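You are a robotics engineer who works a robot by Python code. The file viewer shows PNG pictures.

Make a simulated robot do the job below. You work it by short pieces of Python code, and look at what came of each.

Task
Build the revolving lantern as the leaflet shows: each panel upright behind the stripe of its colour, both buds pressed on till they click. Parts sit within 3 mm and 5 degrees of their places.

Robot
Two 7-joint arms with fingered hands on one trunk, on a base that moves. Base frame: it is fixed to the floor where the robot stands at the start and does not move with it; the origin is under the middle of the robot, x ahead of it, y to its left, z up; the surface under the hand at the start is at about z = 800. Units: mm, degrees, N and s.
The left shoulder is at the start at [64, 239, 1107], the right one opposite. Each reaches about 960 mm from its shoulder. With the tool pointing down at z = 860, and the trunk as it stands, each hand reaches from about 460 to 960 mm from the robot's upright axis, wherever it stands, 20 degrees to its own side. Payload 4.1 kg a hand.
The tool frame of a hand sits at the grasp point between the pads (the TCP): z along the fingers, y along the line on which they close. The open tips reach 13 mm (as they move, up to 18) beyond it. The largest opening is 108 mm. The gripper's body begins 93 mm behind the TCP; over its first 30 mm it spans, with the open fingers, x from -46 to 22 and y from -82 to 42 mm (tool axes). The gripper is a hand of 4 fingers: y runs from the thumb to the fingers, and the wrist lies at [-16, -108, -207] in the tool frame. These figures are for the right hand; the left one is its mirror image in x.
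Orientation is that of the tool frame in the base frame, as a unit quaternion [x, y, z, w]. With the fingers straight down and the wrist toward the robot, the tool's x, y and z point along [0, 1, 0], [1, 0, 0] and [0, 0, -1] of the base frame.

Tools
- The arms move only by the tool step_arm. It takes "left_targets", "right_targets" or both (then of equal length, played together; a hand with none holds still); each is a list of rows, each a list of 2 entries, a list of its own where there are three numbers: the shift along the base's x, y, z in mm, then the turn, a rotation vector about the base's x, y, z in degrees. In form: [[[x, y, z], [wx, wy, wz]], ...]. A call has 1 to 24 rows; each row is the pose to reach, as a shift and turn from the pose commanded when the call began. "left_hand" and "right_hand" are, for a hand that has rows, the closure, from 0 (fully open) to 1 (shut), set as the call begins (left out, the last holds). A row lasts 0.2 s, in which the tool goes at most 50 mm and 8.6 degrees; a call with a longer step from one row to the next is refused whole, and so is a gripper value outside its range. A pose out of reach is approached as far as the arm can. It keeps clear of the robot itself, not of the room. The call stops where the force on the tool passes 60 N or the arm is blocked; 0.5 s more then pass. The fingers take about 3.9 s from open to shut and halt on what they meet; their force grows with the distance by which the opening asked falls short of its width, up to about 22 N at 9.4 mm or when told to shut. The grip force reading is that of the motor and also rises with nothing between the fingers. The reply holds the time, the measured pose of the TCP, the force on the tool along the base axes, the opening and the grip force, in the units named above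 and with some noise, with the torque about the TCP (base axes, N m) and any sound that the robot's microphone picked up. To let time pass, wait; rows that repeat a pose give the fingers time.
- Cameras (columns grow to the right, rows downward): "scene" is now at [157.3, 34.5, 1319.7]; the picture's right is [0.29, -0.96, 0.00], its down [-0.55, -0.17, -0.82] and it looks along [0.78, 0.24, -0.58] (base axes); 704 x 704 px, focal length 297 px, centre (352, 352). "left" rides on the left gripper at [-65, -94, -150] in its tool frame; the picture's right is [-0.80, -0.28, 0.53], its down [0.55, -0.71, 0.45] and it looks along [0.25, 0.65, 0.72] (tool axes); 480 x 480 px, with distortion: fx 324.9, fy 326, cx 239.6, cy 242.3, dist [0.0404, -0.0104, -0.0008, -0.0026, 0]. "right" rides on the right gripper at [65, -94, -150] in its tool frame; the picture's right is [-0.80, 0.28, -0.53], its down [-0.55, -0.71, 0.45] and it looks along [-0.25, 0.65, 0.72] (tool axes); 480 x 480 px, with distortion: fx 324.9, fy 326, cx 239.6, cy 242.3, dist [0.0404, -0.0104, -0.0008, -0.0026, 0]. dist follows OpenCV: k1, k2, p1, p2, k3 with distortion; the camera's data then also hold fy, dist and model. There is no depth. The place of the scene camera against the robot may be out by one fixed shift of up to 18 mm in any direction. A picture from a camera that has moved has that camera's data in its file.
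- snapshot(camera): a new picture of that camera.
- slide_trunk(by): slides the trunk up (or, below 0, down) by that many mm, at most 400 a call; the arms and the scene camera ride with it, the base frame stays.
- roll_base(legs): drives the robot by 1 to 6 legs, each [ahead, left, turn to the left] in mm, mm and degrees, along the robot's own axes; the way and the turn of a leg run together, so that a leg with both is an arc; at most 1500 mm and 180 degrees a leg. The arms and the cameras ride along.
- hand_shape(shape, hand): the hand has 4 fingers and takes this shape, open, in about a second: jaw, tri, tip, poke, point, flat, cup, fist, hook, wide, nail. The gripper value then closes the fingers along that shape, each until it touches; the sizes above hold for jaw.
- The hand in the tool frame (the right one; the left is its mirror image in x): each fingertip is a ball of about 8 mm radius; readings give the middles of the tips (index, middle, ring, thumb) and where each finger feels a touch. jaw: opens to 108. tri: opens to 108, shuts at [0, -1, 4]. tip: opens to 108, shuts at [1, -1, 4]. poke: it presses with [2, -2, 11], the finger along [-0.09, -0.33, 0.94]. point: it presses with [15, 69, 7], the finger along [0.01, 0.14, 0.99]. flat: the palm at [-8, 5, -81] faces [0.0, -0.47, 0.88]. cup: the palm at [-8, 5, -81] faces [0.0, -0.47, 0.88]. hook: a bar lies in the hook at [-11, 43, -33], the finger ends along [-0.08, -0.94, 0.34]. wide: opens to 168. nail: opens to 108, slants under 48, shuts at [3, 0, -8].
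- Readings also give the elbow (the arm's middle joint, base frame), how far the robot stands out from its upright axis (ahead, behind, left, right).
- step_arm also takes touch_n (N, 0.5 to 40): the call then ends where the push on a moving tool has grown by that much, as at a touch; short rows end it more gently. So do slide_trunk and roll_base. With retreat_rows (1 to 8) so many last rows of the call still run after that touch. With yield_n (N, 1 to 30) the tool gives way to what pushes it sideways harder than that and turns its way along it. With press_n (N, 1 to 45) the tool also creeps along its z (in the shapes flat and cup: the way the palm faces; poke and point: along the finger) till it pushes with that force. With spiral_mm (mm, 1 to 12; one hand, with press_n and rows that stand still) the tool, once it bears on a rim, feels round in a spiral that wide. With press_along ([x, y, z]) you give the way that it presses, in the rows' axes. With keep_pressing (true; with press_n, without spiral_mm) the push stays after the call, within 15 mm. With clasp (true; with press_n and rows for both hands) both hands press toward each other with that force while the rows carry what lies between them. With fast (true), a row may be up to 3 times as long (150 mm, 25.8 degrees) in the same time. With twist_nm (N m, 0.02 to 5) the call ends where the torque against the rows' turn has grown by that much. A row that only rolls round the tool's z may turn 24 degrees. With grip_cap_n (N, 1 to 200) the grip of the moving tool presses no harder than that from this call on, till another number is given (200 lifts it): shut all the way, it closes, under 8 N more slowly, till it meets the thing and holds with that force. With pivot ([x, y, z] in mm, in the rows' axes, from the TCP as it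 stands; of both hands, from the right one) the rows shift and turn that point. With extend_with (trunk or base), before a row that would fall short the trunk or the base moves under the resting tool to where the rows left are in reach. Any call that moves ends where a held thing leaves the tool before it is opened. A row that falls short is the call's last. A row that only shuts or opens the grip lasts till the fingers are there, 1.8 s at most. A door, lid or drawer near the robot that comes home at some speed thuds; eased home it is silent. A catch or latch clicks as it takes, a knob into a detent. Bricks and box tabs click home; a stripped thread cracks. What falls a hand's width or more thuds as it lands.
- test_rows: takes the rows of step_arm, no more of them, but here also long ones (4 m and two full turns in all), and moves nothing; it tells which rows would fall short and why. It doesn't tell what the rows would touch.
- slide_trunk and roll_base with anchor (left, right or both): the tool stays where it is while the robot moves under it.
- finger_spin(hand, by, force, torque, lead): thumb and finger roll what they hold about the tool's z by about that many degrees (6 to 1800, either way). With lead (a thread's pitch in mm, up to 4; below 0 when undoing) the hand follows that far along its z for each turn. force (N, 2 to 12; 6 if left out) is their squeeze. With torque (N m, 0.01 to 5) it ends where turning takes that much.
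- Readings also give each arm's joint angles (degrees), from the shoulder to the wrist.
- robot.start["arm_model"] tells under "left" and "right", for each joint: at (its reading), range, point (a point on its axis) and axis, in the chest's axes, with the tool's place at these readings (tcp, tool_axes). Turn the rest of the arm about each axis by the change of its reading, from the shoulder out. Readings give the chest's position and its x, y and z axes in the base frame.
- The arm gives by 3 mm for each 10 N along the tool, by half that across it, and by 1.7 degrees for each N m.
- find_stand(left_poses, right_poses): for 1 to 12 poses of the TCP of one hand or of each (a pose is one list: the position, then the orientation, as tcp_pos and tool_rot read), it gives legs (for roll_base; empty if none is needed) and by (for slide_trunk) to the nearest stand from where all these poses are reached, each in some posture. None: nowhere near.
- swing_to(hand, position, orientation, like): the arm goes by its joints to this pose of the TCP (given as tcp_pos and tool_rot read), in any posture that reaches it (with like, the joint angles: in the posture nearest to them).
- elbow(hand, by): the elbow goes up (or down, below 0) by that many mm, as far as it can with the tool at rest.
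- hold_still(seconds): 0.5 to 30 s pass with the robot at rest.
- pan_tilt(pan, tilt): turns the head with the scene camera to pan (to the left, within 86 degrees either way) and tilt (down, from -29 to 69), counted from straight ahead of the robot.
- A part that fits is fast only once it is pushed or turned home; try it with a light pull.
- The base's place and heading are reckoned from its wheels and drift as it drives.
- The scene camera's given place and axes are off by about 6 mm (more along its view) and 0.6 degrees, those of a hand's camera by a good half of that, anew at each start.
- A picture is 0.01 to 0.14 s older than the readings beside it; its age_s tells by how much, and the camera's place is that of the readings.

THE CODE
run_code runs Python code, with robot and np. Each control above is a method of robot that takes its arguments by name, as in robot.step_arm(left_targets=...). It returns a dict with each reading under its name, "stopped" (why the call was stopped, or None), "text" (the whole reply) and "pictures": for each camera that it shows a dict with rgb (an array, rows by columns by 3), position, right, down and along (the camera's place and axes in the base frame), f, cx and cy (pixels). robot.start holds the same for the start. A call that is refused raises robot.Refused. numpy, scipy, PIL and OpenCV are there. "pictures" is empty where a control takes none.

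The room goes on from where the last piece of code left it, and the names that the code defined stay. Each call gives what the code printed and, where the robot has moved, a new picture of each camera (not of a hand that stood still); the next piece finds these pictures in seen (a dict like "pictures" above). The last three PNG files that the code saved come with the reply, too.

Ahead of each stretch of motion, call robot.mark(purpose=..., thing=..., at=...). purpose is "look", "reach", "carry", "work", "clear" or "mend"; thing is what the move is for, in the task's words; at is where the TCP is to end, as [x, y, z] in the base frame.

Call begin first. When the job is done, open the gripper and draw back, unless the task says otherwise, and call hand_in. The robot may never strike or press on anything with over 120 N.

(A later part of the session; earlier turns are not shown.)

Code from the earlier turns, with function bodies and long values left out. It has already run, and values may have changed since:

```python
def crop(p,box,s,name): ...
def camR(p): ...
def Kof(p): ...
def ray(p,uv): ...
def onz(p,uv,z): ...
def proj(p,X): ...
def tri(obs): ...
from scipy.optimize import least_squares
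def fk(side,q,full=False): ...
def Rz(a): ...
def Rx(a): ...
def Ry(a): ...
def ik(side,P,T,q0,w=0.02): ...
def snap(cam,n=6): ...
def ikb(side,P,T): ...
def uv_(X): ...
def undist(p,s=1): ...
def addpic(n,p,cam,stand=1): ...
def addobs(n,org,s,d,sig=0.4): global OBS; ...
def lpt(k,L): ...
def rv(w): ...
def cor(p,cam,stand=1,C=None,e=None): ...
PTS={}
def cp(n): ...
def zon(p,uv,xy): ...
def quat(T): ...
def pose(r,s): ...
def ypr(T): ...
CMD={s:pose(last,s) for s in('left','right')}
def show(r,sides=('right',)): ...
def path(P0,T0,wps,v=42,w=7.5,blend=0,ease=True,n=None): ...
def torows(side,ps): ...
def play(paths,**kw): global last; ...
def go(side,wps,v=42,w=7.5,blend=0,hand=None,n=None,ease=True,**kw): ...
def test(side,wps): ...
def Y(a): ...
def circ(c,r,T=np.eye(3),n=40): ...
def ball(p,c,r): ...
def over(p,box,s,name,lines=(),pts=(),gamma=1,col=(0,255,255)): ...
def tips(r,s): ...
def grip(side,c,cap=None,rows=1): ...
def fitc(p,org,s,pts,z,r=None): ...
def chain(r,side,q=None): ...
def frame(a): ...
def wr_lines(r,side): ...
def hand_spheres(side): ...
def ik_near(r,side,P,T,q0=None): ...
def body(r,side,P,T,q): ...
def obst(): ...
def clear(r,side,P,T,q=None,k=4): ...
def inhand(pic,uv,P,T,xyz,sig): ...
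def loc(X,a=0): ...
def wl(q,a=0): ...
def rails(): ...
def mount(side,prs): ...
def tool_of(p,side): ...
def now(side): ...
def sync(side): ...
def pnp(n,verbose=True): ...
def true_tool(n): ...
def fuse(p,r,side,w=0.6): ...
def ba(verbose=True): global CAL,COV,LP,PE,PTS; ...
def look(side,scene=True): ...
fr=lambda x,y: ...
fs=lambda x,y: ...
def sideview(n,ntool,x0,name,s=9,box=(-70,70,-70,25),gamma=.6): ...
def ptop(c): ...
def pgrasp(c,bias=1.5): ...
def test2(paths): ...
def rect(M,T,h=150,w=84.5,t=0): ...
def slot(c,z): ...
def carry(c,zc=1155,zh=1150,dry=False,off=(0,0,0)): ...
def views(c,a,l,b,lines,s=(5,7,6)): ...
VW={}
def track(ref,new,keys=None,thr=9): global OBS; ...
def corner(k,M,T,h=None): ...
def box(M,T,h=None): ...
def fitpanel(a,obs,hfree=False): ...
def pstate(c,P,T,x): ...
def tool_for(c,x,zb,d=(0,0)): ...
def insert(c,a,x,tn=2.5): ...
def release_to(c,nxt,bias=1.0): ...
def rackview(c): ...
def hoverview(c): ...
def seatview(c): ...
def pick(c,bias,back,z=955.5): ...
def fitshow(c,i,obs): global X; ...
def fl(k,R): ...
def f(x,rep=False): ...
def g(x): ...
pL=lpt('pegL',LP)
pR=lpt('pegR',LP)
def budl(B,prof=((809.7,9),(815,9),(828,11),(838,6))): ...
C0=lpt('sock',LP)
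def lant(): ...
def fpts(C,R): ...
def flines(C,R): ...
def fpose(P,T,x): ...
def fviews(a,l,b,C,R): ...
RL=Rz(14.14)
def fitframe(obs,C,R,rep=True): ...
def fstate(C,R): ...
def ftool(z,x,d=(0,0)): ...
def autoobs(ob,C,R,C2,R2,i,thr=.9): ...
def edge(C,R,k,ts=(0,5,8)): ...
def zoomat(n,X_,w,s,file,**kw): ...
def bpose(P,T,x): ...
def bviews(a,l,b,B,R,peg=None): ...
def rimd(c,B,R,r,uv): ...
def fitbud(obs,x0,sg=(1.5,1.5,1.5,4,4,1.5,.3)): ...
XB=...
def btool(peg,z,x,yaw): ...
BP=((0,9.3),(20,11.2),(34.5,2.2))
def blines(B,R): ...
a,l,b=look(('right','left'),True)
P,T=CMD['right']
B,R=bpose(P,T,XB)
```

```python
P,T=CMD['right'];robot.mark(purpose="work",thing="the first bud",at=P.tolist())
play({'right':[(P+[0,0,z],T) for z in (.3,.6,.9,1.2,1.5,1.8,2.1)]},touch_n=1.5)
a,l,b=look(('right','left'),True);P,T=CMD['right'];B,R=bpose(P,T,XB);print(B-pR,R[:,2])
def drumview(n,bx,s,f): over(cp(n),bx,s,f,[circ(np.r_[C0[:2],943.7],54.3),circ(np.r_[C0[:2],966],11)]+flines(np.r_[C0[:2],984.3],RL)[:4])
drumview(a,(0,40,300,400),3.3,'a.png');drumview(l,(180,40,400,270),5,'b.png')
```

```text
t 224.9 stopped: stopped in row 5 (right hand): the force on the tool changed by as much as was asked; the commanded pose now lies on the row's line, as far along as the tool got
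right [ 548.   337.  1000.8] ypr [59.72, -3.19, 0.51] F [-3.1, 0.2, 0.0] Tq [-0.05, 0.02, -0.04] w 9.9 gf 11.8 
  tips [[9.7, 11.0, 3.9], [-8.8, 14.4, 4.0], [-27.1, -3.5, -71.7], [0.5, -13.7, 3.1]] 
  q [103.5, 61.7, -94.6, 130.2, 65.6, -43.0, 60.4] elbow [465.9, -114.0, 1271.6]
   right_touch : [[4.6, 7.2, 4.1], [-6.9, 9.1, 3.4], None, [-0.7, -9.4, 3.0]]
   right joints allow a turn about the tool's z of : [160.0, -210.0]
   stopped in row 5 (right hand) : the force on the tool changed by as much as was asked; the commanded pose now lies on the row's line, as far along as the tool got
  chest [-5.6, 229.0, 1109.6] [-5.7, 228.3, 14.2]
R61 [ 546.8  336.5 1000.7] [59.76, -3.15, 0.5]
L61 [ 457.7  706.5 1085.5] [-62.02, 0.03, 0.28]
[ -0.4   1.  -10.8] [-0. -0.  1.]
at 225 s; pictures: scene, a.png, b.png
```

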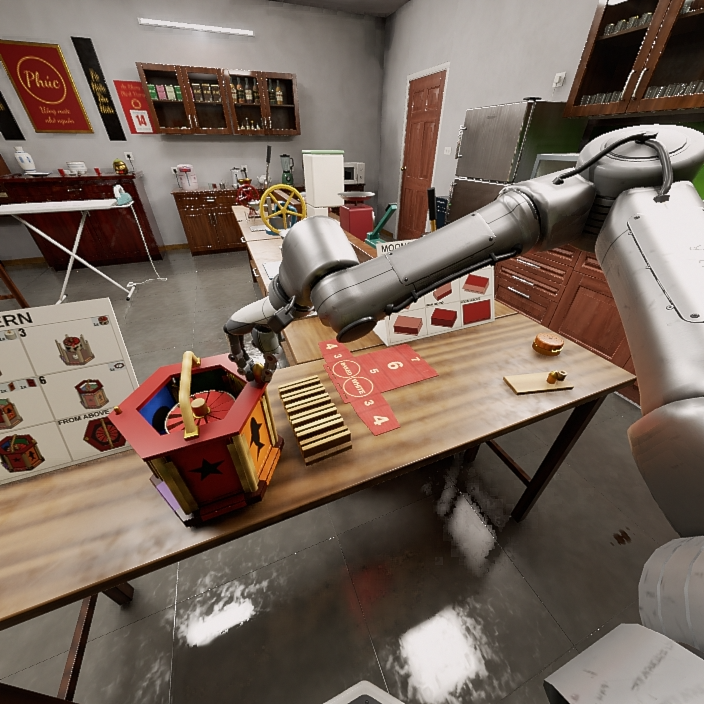

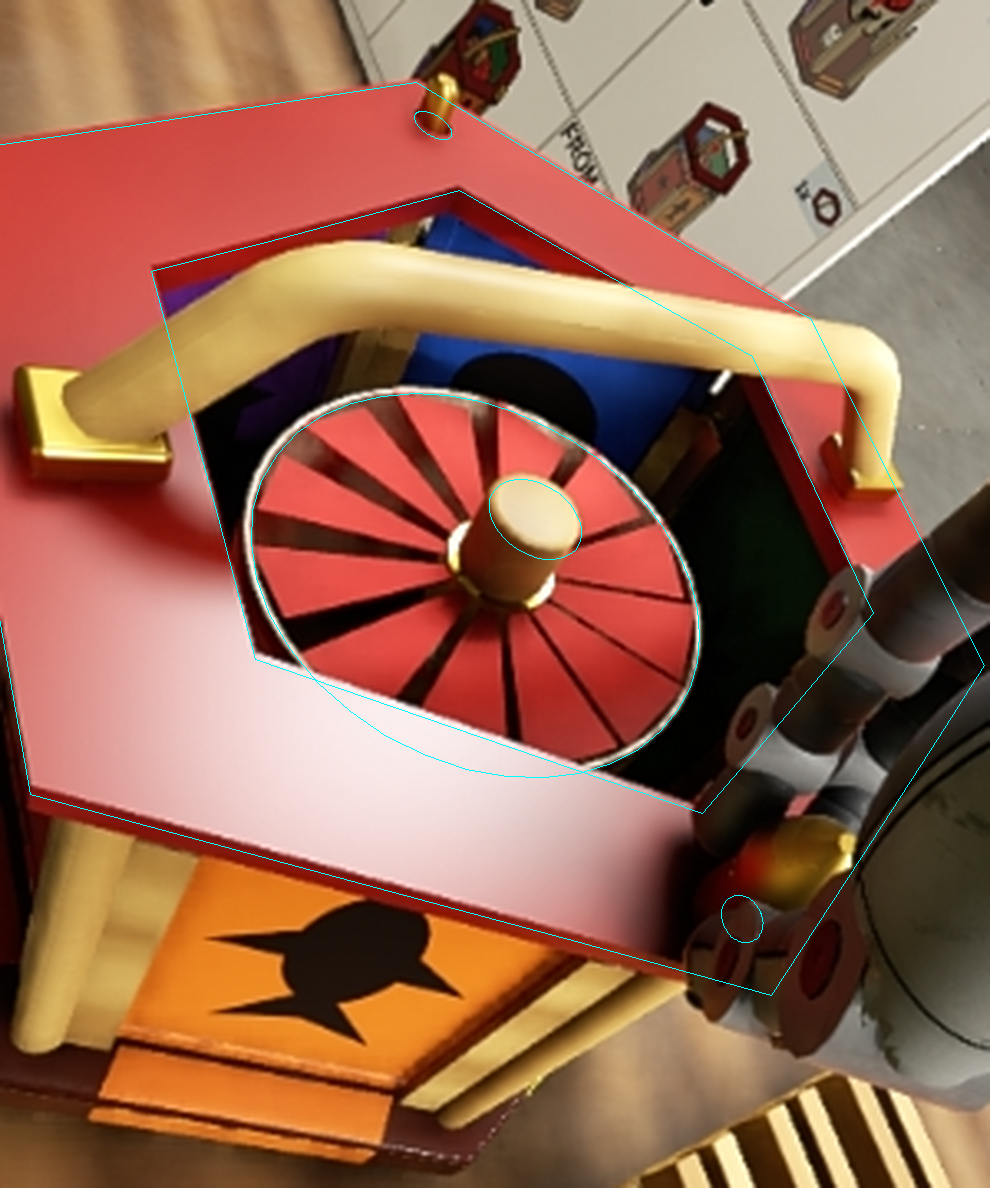

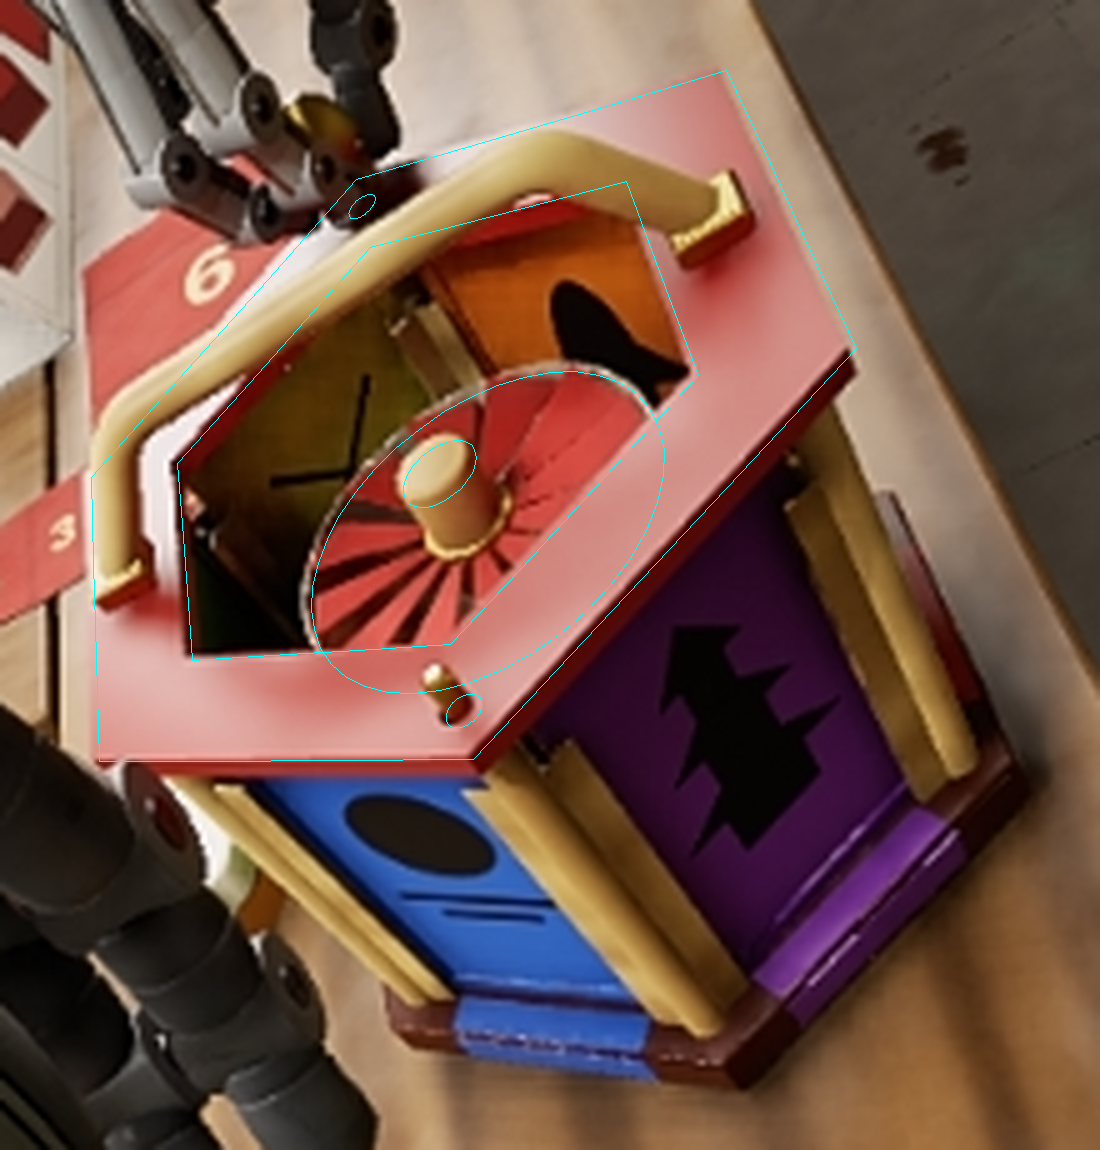

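```python
P,T=CMD['right'];TB=Y(25);B2=np.r_[PTS['bud2'][:2],826.8]-TB@[-.2,1,0]
wR=[(np.r_[P[:2],1055],T),(np.array([640,10,1000.]),Y(42)),(np.r_[B2[:2],920],TB),(np.r_[B2[:2],868],TB)]
test('right',wR+[(B2,TB),(B2+[0,0,80],TB),(np.array([640,10,1020.]),Y(36)),(np.array([560,300,1085.]),Y(45)),(np.r_[pL[:2],1085],Y(50)),(np.r_[pL[:2],998],Y(50))])
ps=[(P+[0,0,9],T)]+path(P+[0,0,9],T,wR,44,7.5,12);print(len(ps));test2({'right':ps[:24]})
```

```text
every row is in reach
right fingertips at the last pose, as now bent (base frame): [[499.0, 549.0, 994.0], [516.0, 540.0, 994.0], [519.0, 514.0, 1069.0], [491.0, 524.0, 995.0]]
21
every row is in reach
at 225 s; pictures: scene
```

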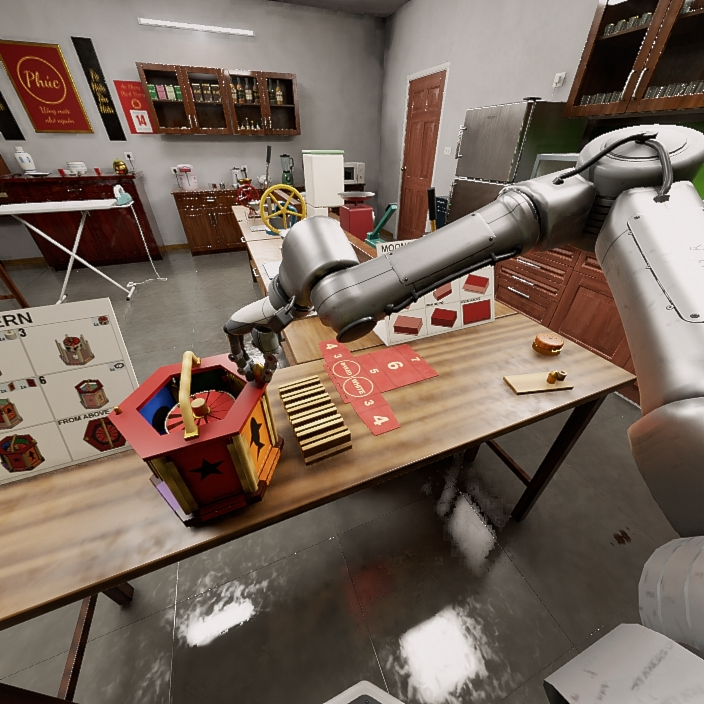

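```python
robot.mark(purpose="clear",thing="the first bud",at=[P[0],P[1],1055])
grip('right',0.69)
robot.mark(purpose="reach",thing="the second bud",at=B2.tolist())
play({'right':ps})
a,l,b=look(('right','left'),True)
prof=((811,9.3),(831,11.2),(846,2.2))
over(cp(a),(120,250,300,430),6,'a.png',budl(PTS['bud2'],prof)+[circ(PTS['holder'],10)],pts=[PTS[k] for k in('bdA','bdB','bdC','holder')])
def fin(): return [circ(np.r_[C0[:2],943.7],54.3),circ(np.r_[C0[:2],966],11)]+flines(np.r_[C0[:2],984.3],RL)[:2]+blines(np.r_[pR[:2],984.3],np.eye(3))
over(cp(l),(180,40,400,270),5,'b.png',fin());over(cp(b),(95,335,300,540),5.5,'c.png',fin())
```

```text
t 226.5 stopped: None
right [ 548.9  336.3 1000.7] ypr [59.83, -3.3, 0.53] F [0.5, 0.7, -0.2] Tq [-0.01, 0.01, -0.02] w 33.2 gf 0.0 
  tips [[9.8, 24.2, 4.0], [-9.6, 24.2, 4.2], [-27.7, -6.8, -60.1], [-1.8, -24.7, 2.9]] 
  q [103.5, 61.7, -94.6, 130.2, 65.4, -43.0, 60.4] elbow [465.9, -114.0, 1271.6]
   left_mean force : [0.11, -0.19, 0.12]
   right_mean force : [-1.0, 0.08, 0.01]
   right joints allow a turn about the tool's z of : [160.0, -210.0]
  chest [-5.1, 229.1, 1109.6] [-5.6, 228.3, 14.2]
t 231.8 stopped: None
right [ 653.6 -351.6  866.4] ypr [24.91, 0.13, -0.22] F [-0.5, 0.0, 0.1] Tq [-0.03, -0.02, 0.03] w 32.7 gf 0.1 
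  tips [[9.8, 24.2, 4.0], [-9.6, 24.2, 4.2], [-26.9, -7.7, -59.9], [-1.8, -24.7, 2.9]] 
  q [85.4, 105.5, -112.5, 83.3, 138.3, -34.4, -42.5] elbow [263.7, -324.3, 1225.4]
   right joints allow a turn about the tool's z of : [0.0, -60.0]
  chest [-4.4, 227.2, 1109.6] [-5.7, 228.3, 14.2]
R62 [ 653.5 -351.8  867.3] [24.91, 0.12, -0.21]
L62 [ 457.8  706.  1085.8] [-62.0, 0.14, 0.28]
at 232 s; pictures: scene, right, a.png, b.png, c.png
```

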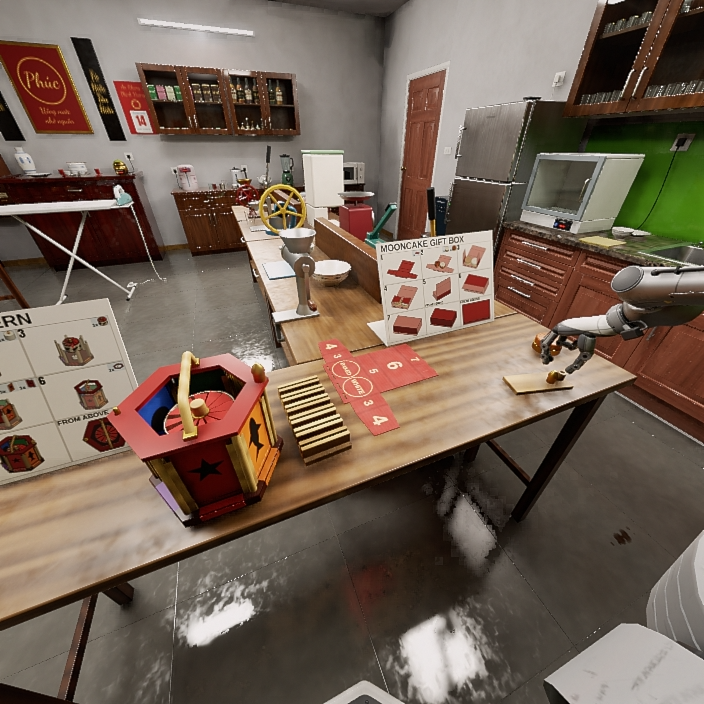

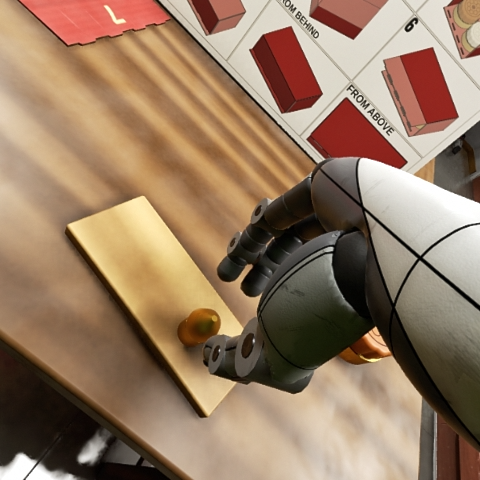

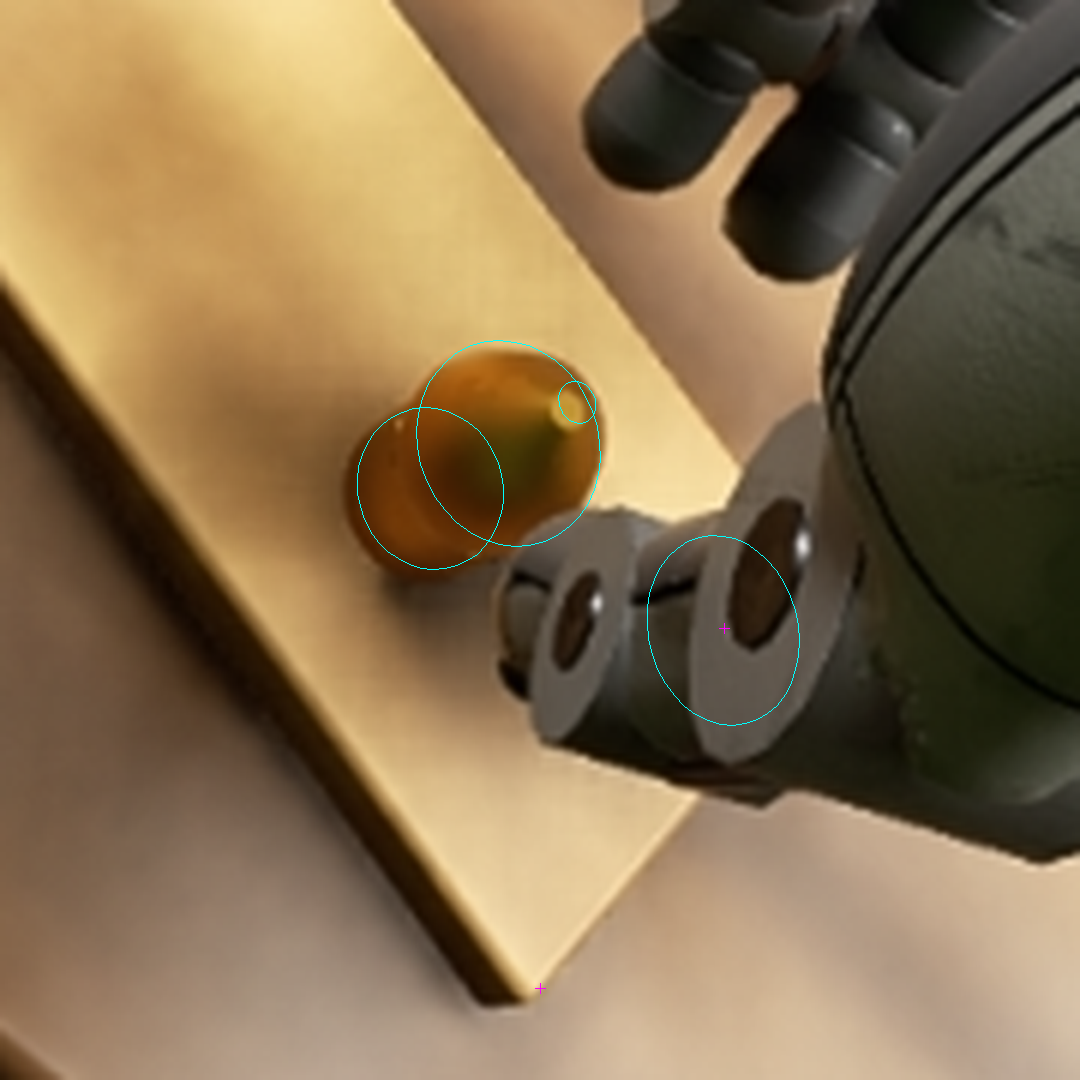

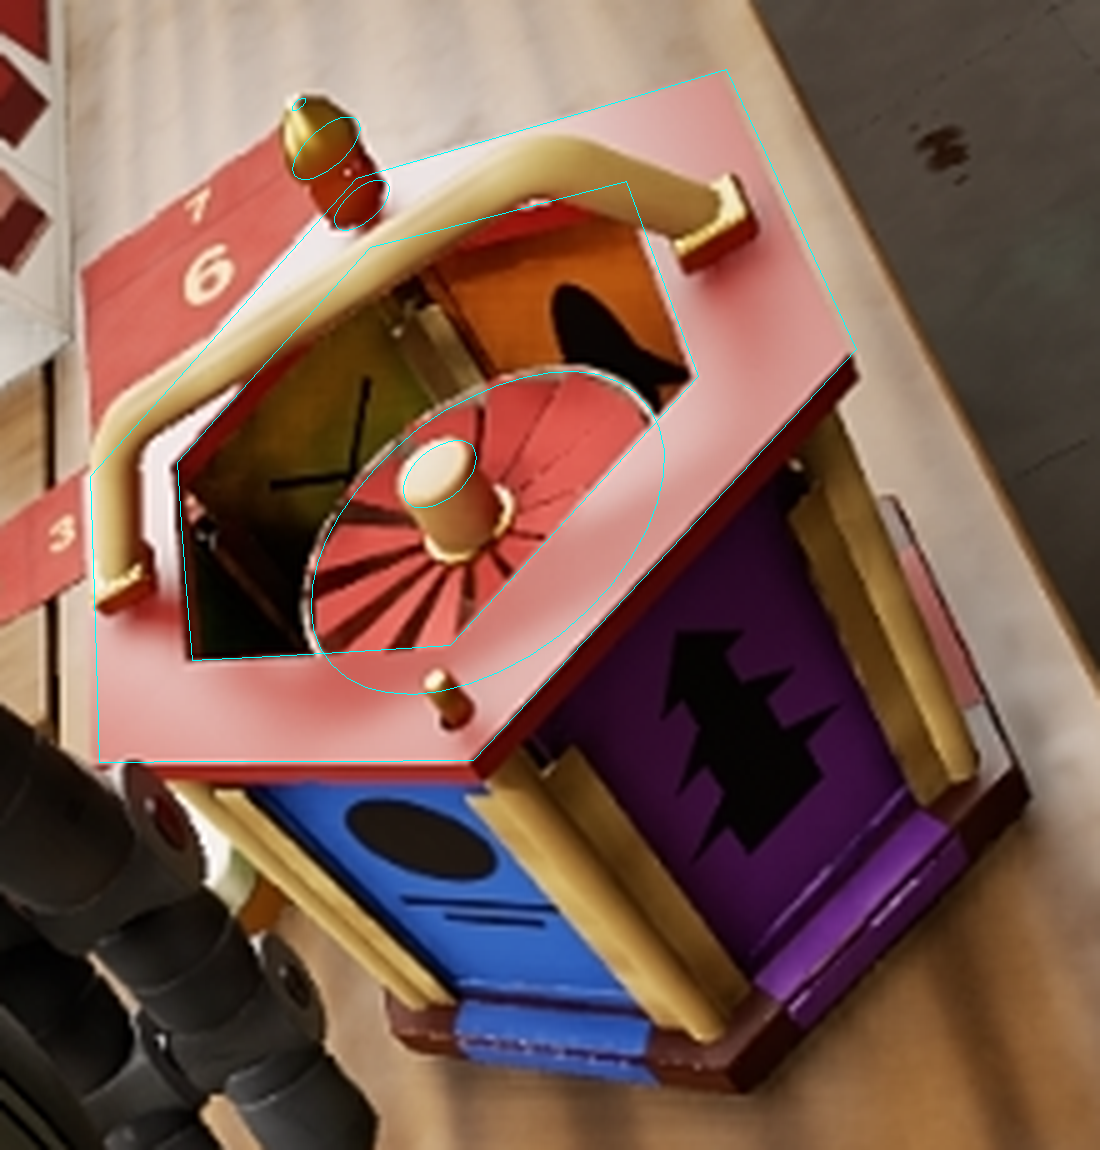

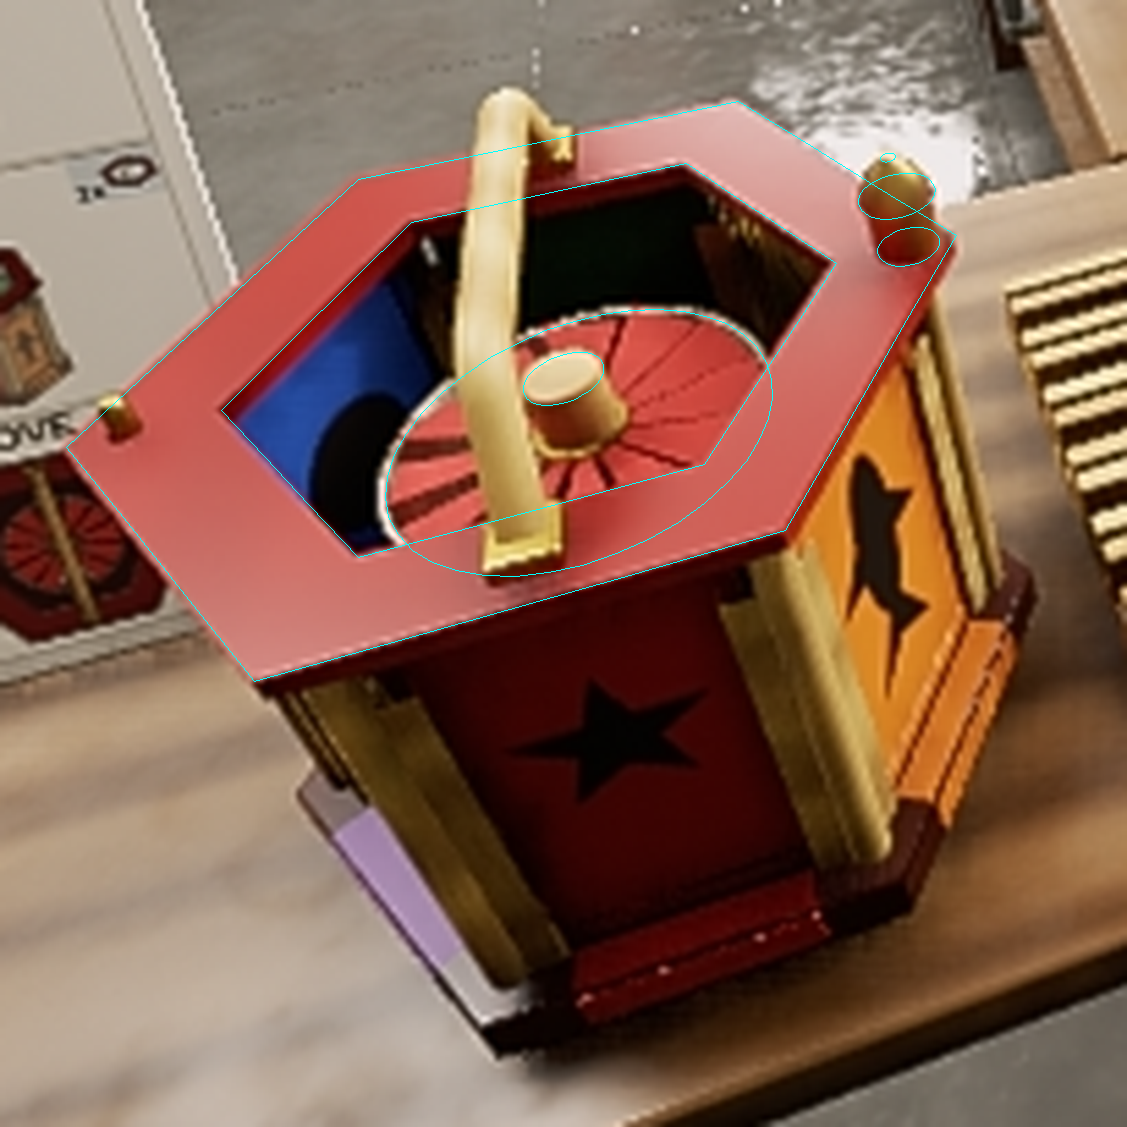

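```python
addobs('R62',(120,250),6,{'bud2':(570,409),'bdC':(529,996)},.6);pnp('R62');CMD['right']=true_tool('R62');print(CMD['right'][0])
r=play({'right':path(*CMD['right'],[(B2+[0,0,28],TB),(B2,TB)],v=13)})
if not r['stopped'] and np.linalg.norm(r['right_contact_force'])<3:
    r=grip('right',1.0,12,2)
    a,=look('right',False);P,T=CMD['right'];print('bud bottom in tool',T.T@(np.r_[PTS['bud2'][:2],811]-P))
    XB2=np.r_[0,.8,16,0,0,34.5,9.3]
    print(zoomat(a,bpose(P,T,XB2)[0]+[0,0,8],55,9,'a.png',lines=blines(*bpose(P,T,XB2)),gamma=.75))
```

```text
R62 pnp [0.78, 0.0, 0.74, -0.03, -0.07, 0.02] rms 0.12
[ 654.5 -351.8  868.2]
t 233.2 stopped: None
right [ 652.7 -350.6  826.6] ypr [24.91, -0.17, 0.38] F [0.1, -0.3, 0.4] Tq [0.01, 0.01, 0.0] w 32.7 gf 0.1 
  tips [[9.8, 24.2, 4.0], [-9.6, 24.2, 4.2], [-26.9, -7.7, -59.9], [-1.8, -24.7, 2.9]] 
  q [78.9, 102.5, -111.7, 80.8, 147.1, -30.8, -50.4] elbow [282.8, -320.5, 1215.8]
   right joints allow a turn about the tool's z of : [0.0, -60.0]
  chest [-4.3, 227.2, 1109.6] [-5.7, 228.3, 14.2]
t 235.1 stopped: None
right [ 652.9 -350.6  826.6] ypr [24.91, -0.17, 0.38] F [1.5, -0.9, -0.6] Tq [0.0, -0.02, 0.01] w 11.8 gf 9.4 
  tips [[9.4, 12.7, 4.4], [-10.4, 12.8, 4.0], [-26.5, -7.2, -67.2], [0.0, -14.0, 3.5]] 
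  q [78.9, 102.5, -111.7, 80.8, 147.0, -30.7, -50.3] elbow [282.8, -320.5, 1215.8]
   left_mean force : [0.05, -0.04, -0.06]
   right_mean force : [-0.15, 0.25, 0.14]
   right_touch : [[4.3, 9.1, 3.6], [-7.3, 8.8, 3.6], None, [1.1, -8.1, 3.4]]
   right joints allow a turn about the tool's z of : [0.0, -60.0]
  chest [-4.2, 227.1, 1109.6] [-5.7, 228.3, 14.2]
R63 [ 652.5 -351.   827. ] [24.94, -0.15, 0.38]
bud bottom in tool [-0.6  0.7 16. ]
((173, 255), 9)
at 235 s; pictures: scene, right, a.png
```

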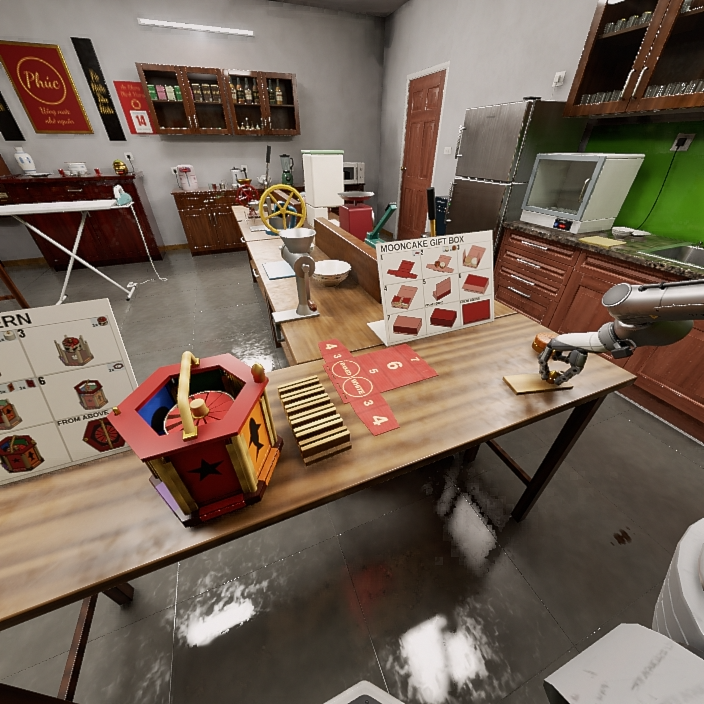

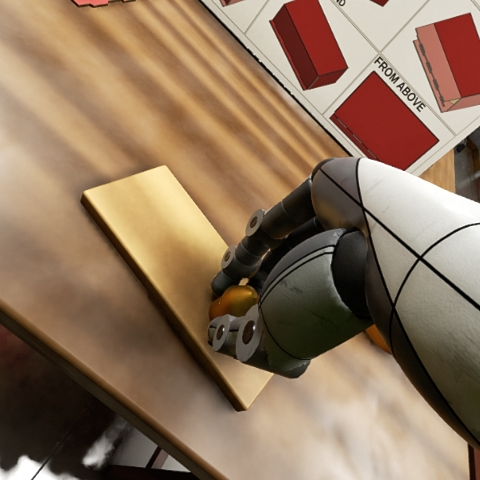

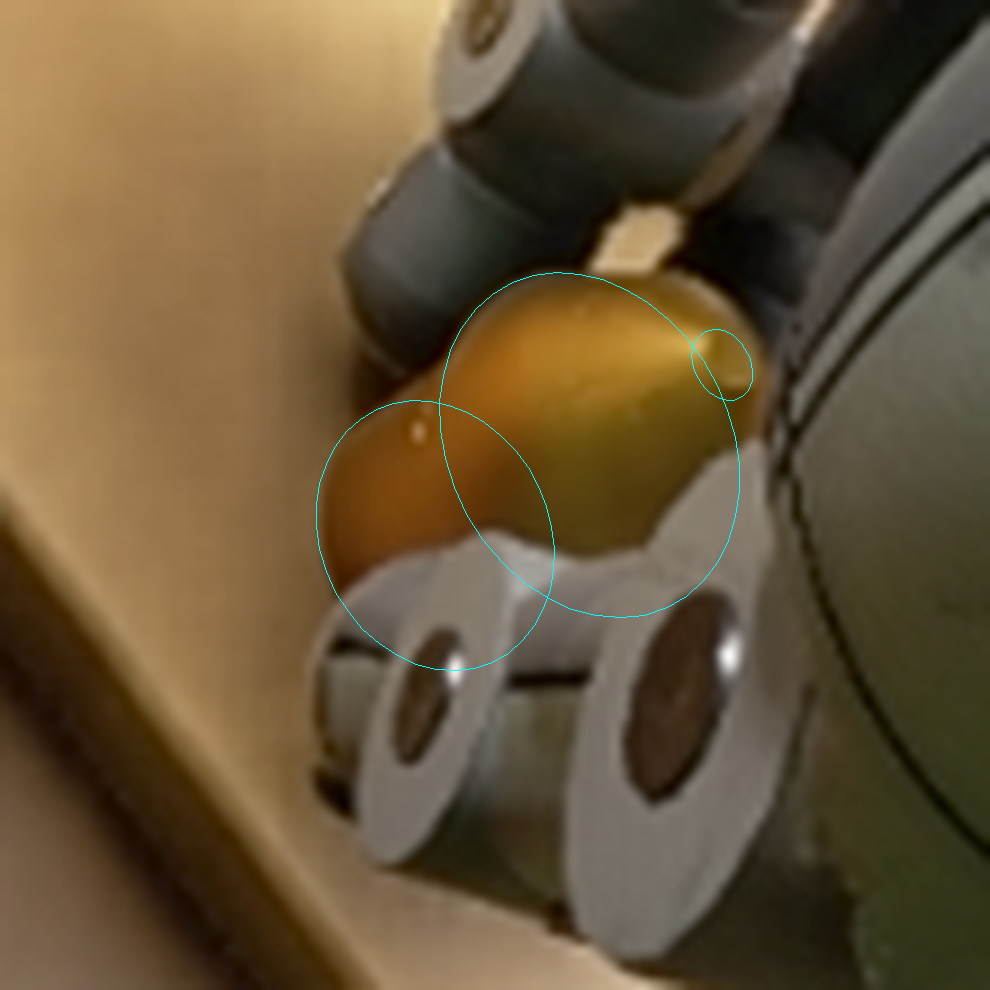

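```python
P,T=CMD['right'];XB2=np.r_[-.4,.8,16,0,0,34.5,9.3]
robot.mark(purpose="carry",thing="the second bud",at=btool(pL,984.3,XB2,50)[0].tolist())
ps=[(P+[0,0,z],T) for z in (7,20,42)]+path(P+[0,0,42],T,[(P+[0,0,60],T),(np.array([640,10,1005.]),Y(36)),(np.array([560,300,1076.]),Y(45)),btool(pL,1060,XB2,50),btool(pL,1018,XB2,50)],46,7.5,12)
print(len(ps));test2({'right':ps[:24]})
play({'right':ps[:3]});play({'right':ps[3:]})
a,l,b=look(('right','left'),True);P,T=CMD['right'];B,R=bpose(P,T,XB2);print(B-pL,R[:,2]);bviews(a,l,b,B,R,pL)
```

```text
26
every row is in reach
t 236.4 stopped: None
right [ 652.8 -351.3  868.6] ypr [24.91, -0.17, 0.38] F [-0.2, 0.4, 0.7] Tq [-0.04, -0.02, -0.02] w 11.9 gf 9.2 
  tips [[10.0, 11.9, 3.7], [-10.4, 12.8, 4.0], [-28.1, -4.6, -71.9], [0.0, -14.0, 3.5]] 
  q [83.3, 106.1, -110.1, 83.7, 138.5, -34.7, -42.4] elbow [263.9, -326.7, 1226.2]
   right_touch : [[4.8, 9.2, 2.9], [-6.6, 8.0, 2.9], None, [1.8, -8.2, 3.2]]
   right joints allow a turn about the tool's z of : [0.0, -70.0]
  chest [-4.1, 227.1, 1109.6] [-5.7, 228.3, 14.2]
t 242.2 stopped: None
right [ 497.9  533.8 1034. ] ypr [50.01, 0.0, 0.0] F [0.1, -0.5, 0.1] Tq [0.02, 0.03, 0.0] w 11.8 gf 11.6 
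  tips [[9.6, 12.1, 3.8], [-10.4, 12.8, 4.0], [-28.1, -4.6, -71.9], [0.0, -14.0, 3.5]] 
  q [115.9, 30.7, -92.1, 109.4, 74.1, -54.4, 78.5] elbow [464.0, 103.3, 1313.5]
   right_touch : [[5.2, 8.7, 2.6], [-7.2, 9.0, 3.9], None, [1.2, -8.8, 2.7]]
   right joints allow a turn about the tool's z of : [80.0, -130.0]
  chest [-4.9, 230.3, 1108.3] [-5.7, 228.3, 14.2]
R64 [ 498.   533.6 1034.1] [50.01, 0.01, -0.05]
L64 [ 457.   707.6 1084.3] [-61.96, 0.08, 0.24]
[-0.5 -1.7 22.9] [-0.  0.  1.]
{'R64': ((174, 256), 9), 'L64': ((218, 120), 14), 'S64': ((80, 364), 18)}
at 242 s; pictures: scene, right, a.png, b.png, c.png
```

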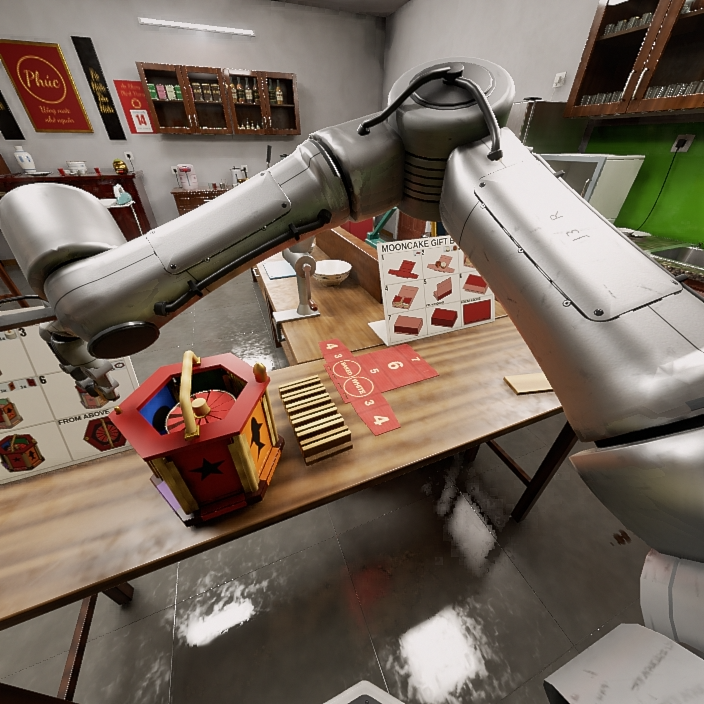

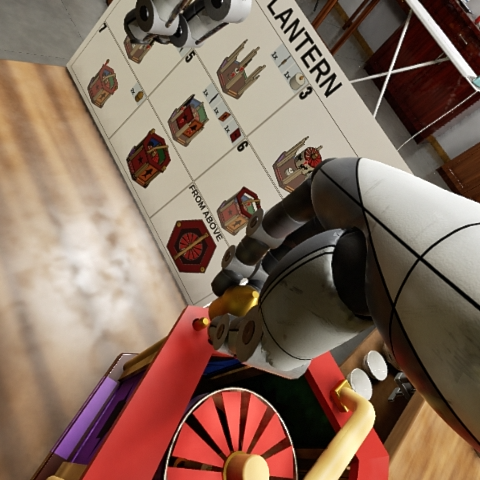

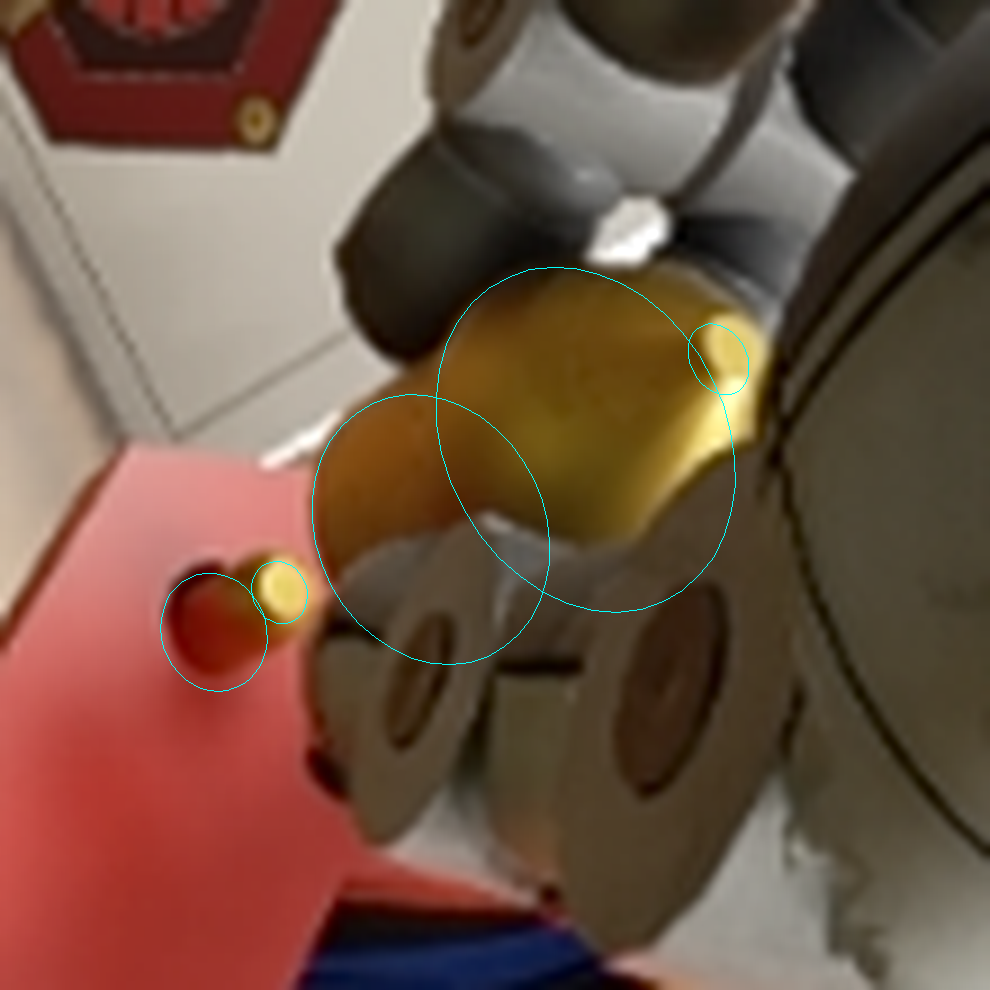

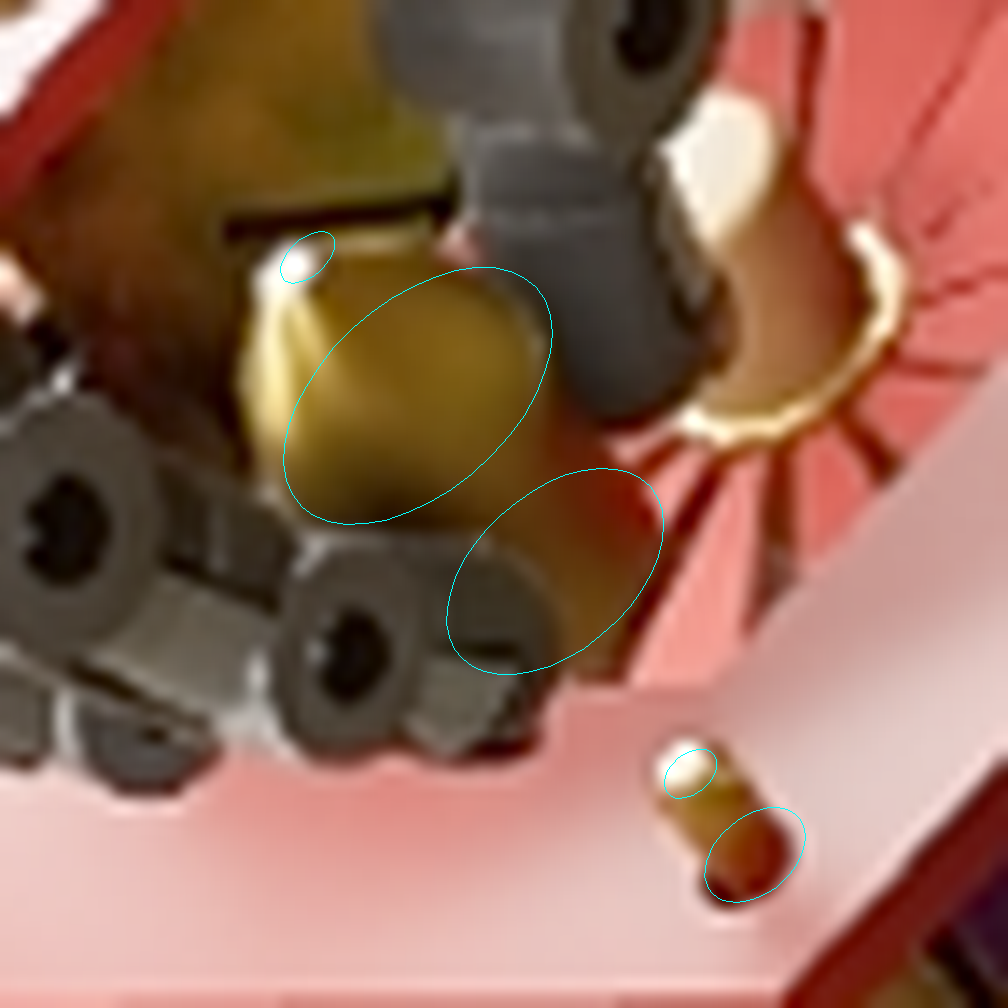

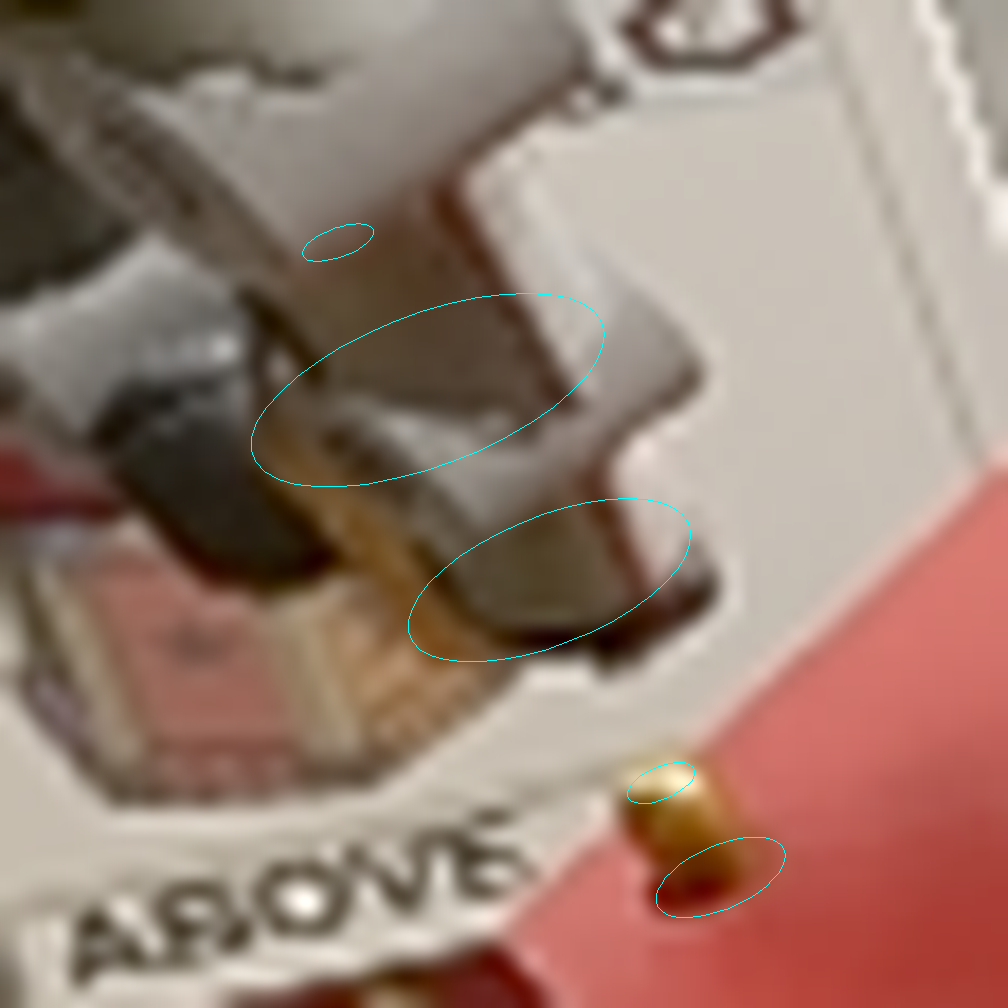

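```python
addobs('R64',*VW['R64'],{'pegL':(283,592)});pnp('R64');addobs('L64',*VW['L64'],{'pegL':(686,766)});pnp('L64')
XB2=fitbud({'R64':(*VW['R64'],dict(tip=(728,353),rim=[(316,540),(313,490),(332,435)],side=[(400,375)])),'L64':(*VW['L64'],dict(tip=(297,266),rim=[(660,530),(640,595)],side=[(625,470)]))},XB2)
P,T=true_tool('R64');CMD['right']=(P,T);print(bpose(P,T,XB2)[0]-pL)
robot.mark(purpose="work",thing="the second bud",at=btool(pL,984.3,XB2,50)[0].tolist())
play({'right':[btool(pL,z,XB2,50) for z in (1013,1006,1001,998,996,994.5,993,991.5,990,988.5,987,985.5,984.3,983.3,982.5)]},touch_n=4)
a,l,b=look(('right','left'),True);P,T=CMD['right'];B,R=bpose(P,T,XB2);print(B-pL,R[:,2]);bviews(a,l,b,B,R,pL)
```

```text
R64 pnp [-0.16, 0.03, -0.09, 0.0, 0.01, 0.0] rms 0.01
L64 pnp [-0.09, 0.24, -0.28, 0.04, 0.02, 0.0] rms 0.02
R64 [-0.1 -0.   0.1 -0.  -0.2  0.2]
L64 [-0.2 -0.1  0.   0.2 -0.3]
bud in hand [-0.39, 1.53, 16.6, 0.56, 1.11, 34.62, 9.36] sd [0.46, 0.5, 0.71, 1.11, 0.97, 0.8, 0.27]
[-0.2 -1.1 22.2]
t 245.8 stopped: None
right [ 497.7  536.5 1002. ] ypr [50.02, -0.46, -0.93] F [-2.5, 0.2, 3.0] Tq [-0.02, -0.01, 0.0] w 11.8 gf 12.5 
  tips [[9.6, 12.1, 3.8], [-10.4, 12.8, 4.0], [-28.1, -4.6, -71.9], [0.0, -14.0, 3.5]] 
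  q [113.1, 29.1, -94.0, 110.3, 67.9, -54.6, 82.0] elbow [473.9, 107.1, 1293.1]
   right_touch : [[4.7, 8.7, 2.5], [-6.4, 8.2, 4.7], None, [1.3, -8.3, 4.1]]
   right joints allow a turn about the tool's z of : [90.0, -140.0]
   heard : snap
  chest [-5.4, 230.2, 1108.3] [-5.7, 228.3, 14.2]
R65 [ 497.2  535.6 1001.6] [50.02, -0.42, -0.97]
L65 [ 456.8  707.7 1084.3] [-61.96, 0.08, 0.24]
[ -0.5   0.7 -10.1] [0. 0. 1.]
{'R65': ((174, 255), 9), 'L65': ((232, 141), 14), 'S65': ((89, 381), 18)}
at 246 s; pictures: scene, right, a.png, b.png, c.png
```

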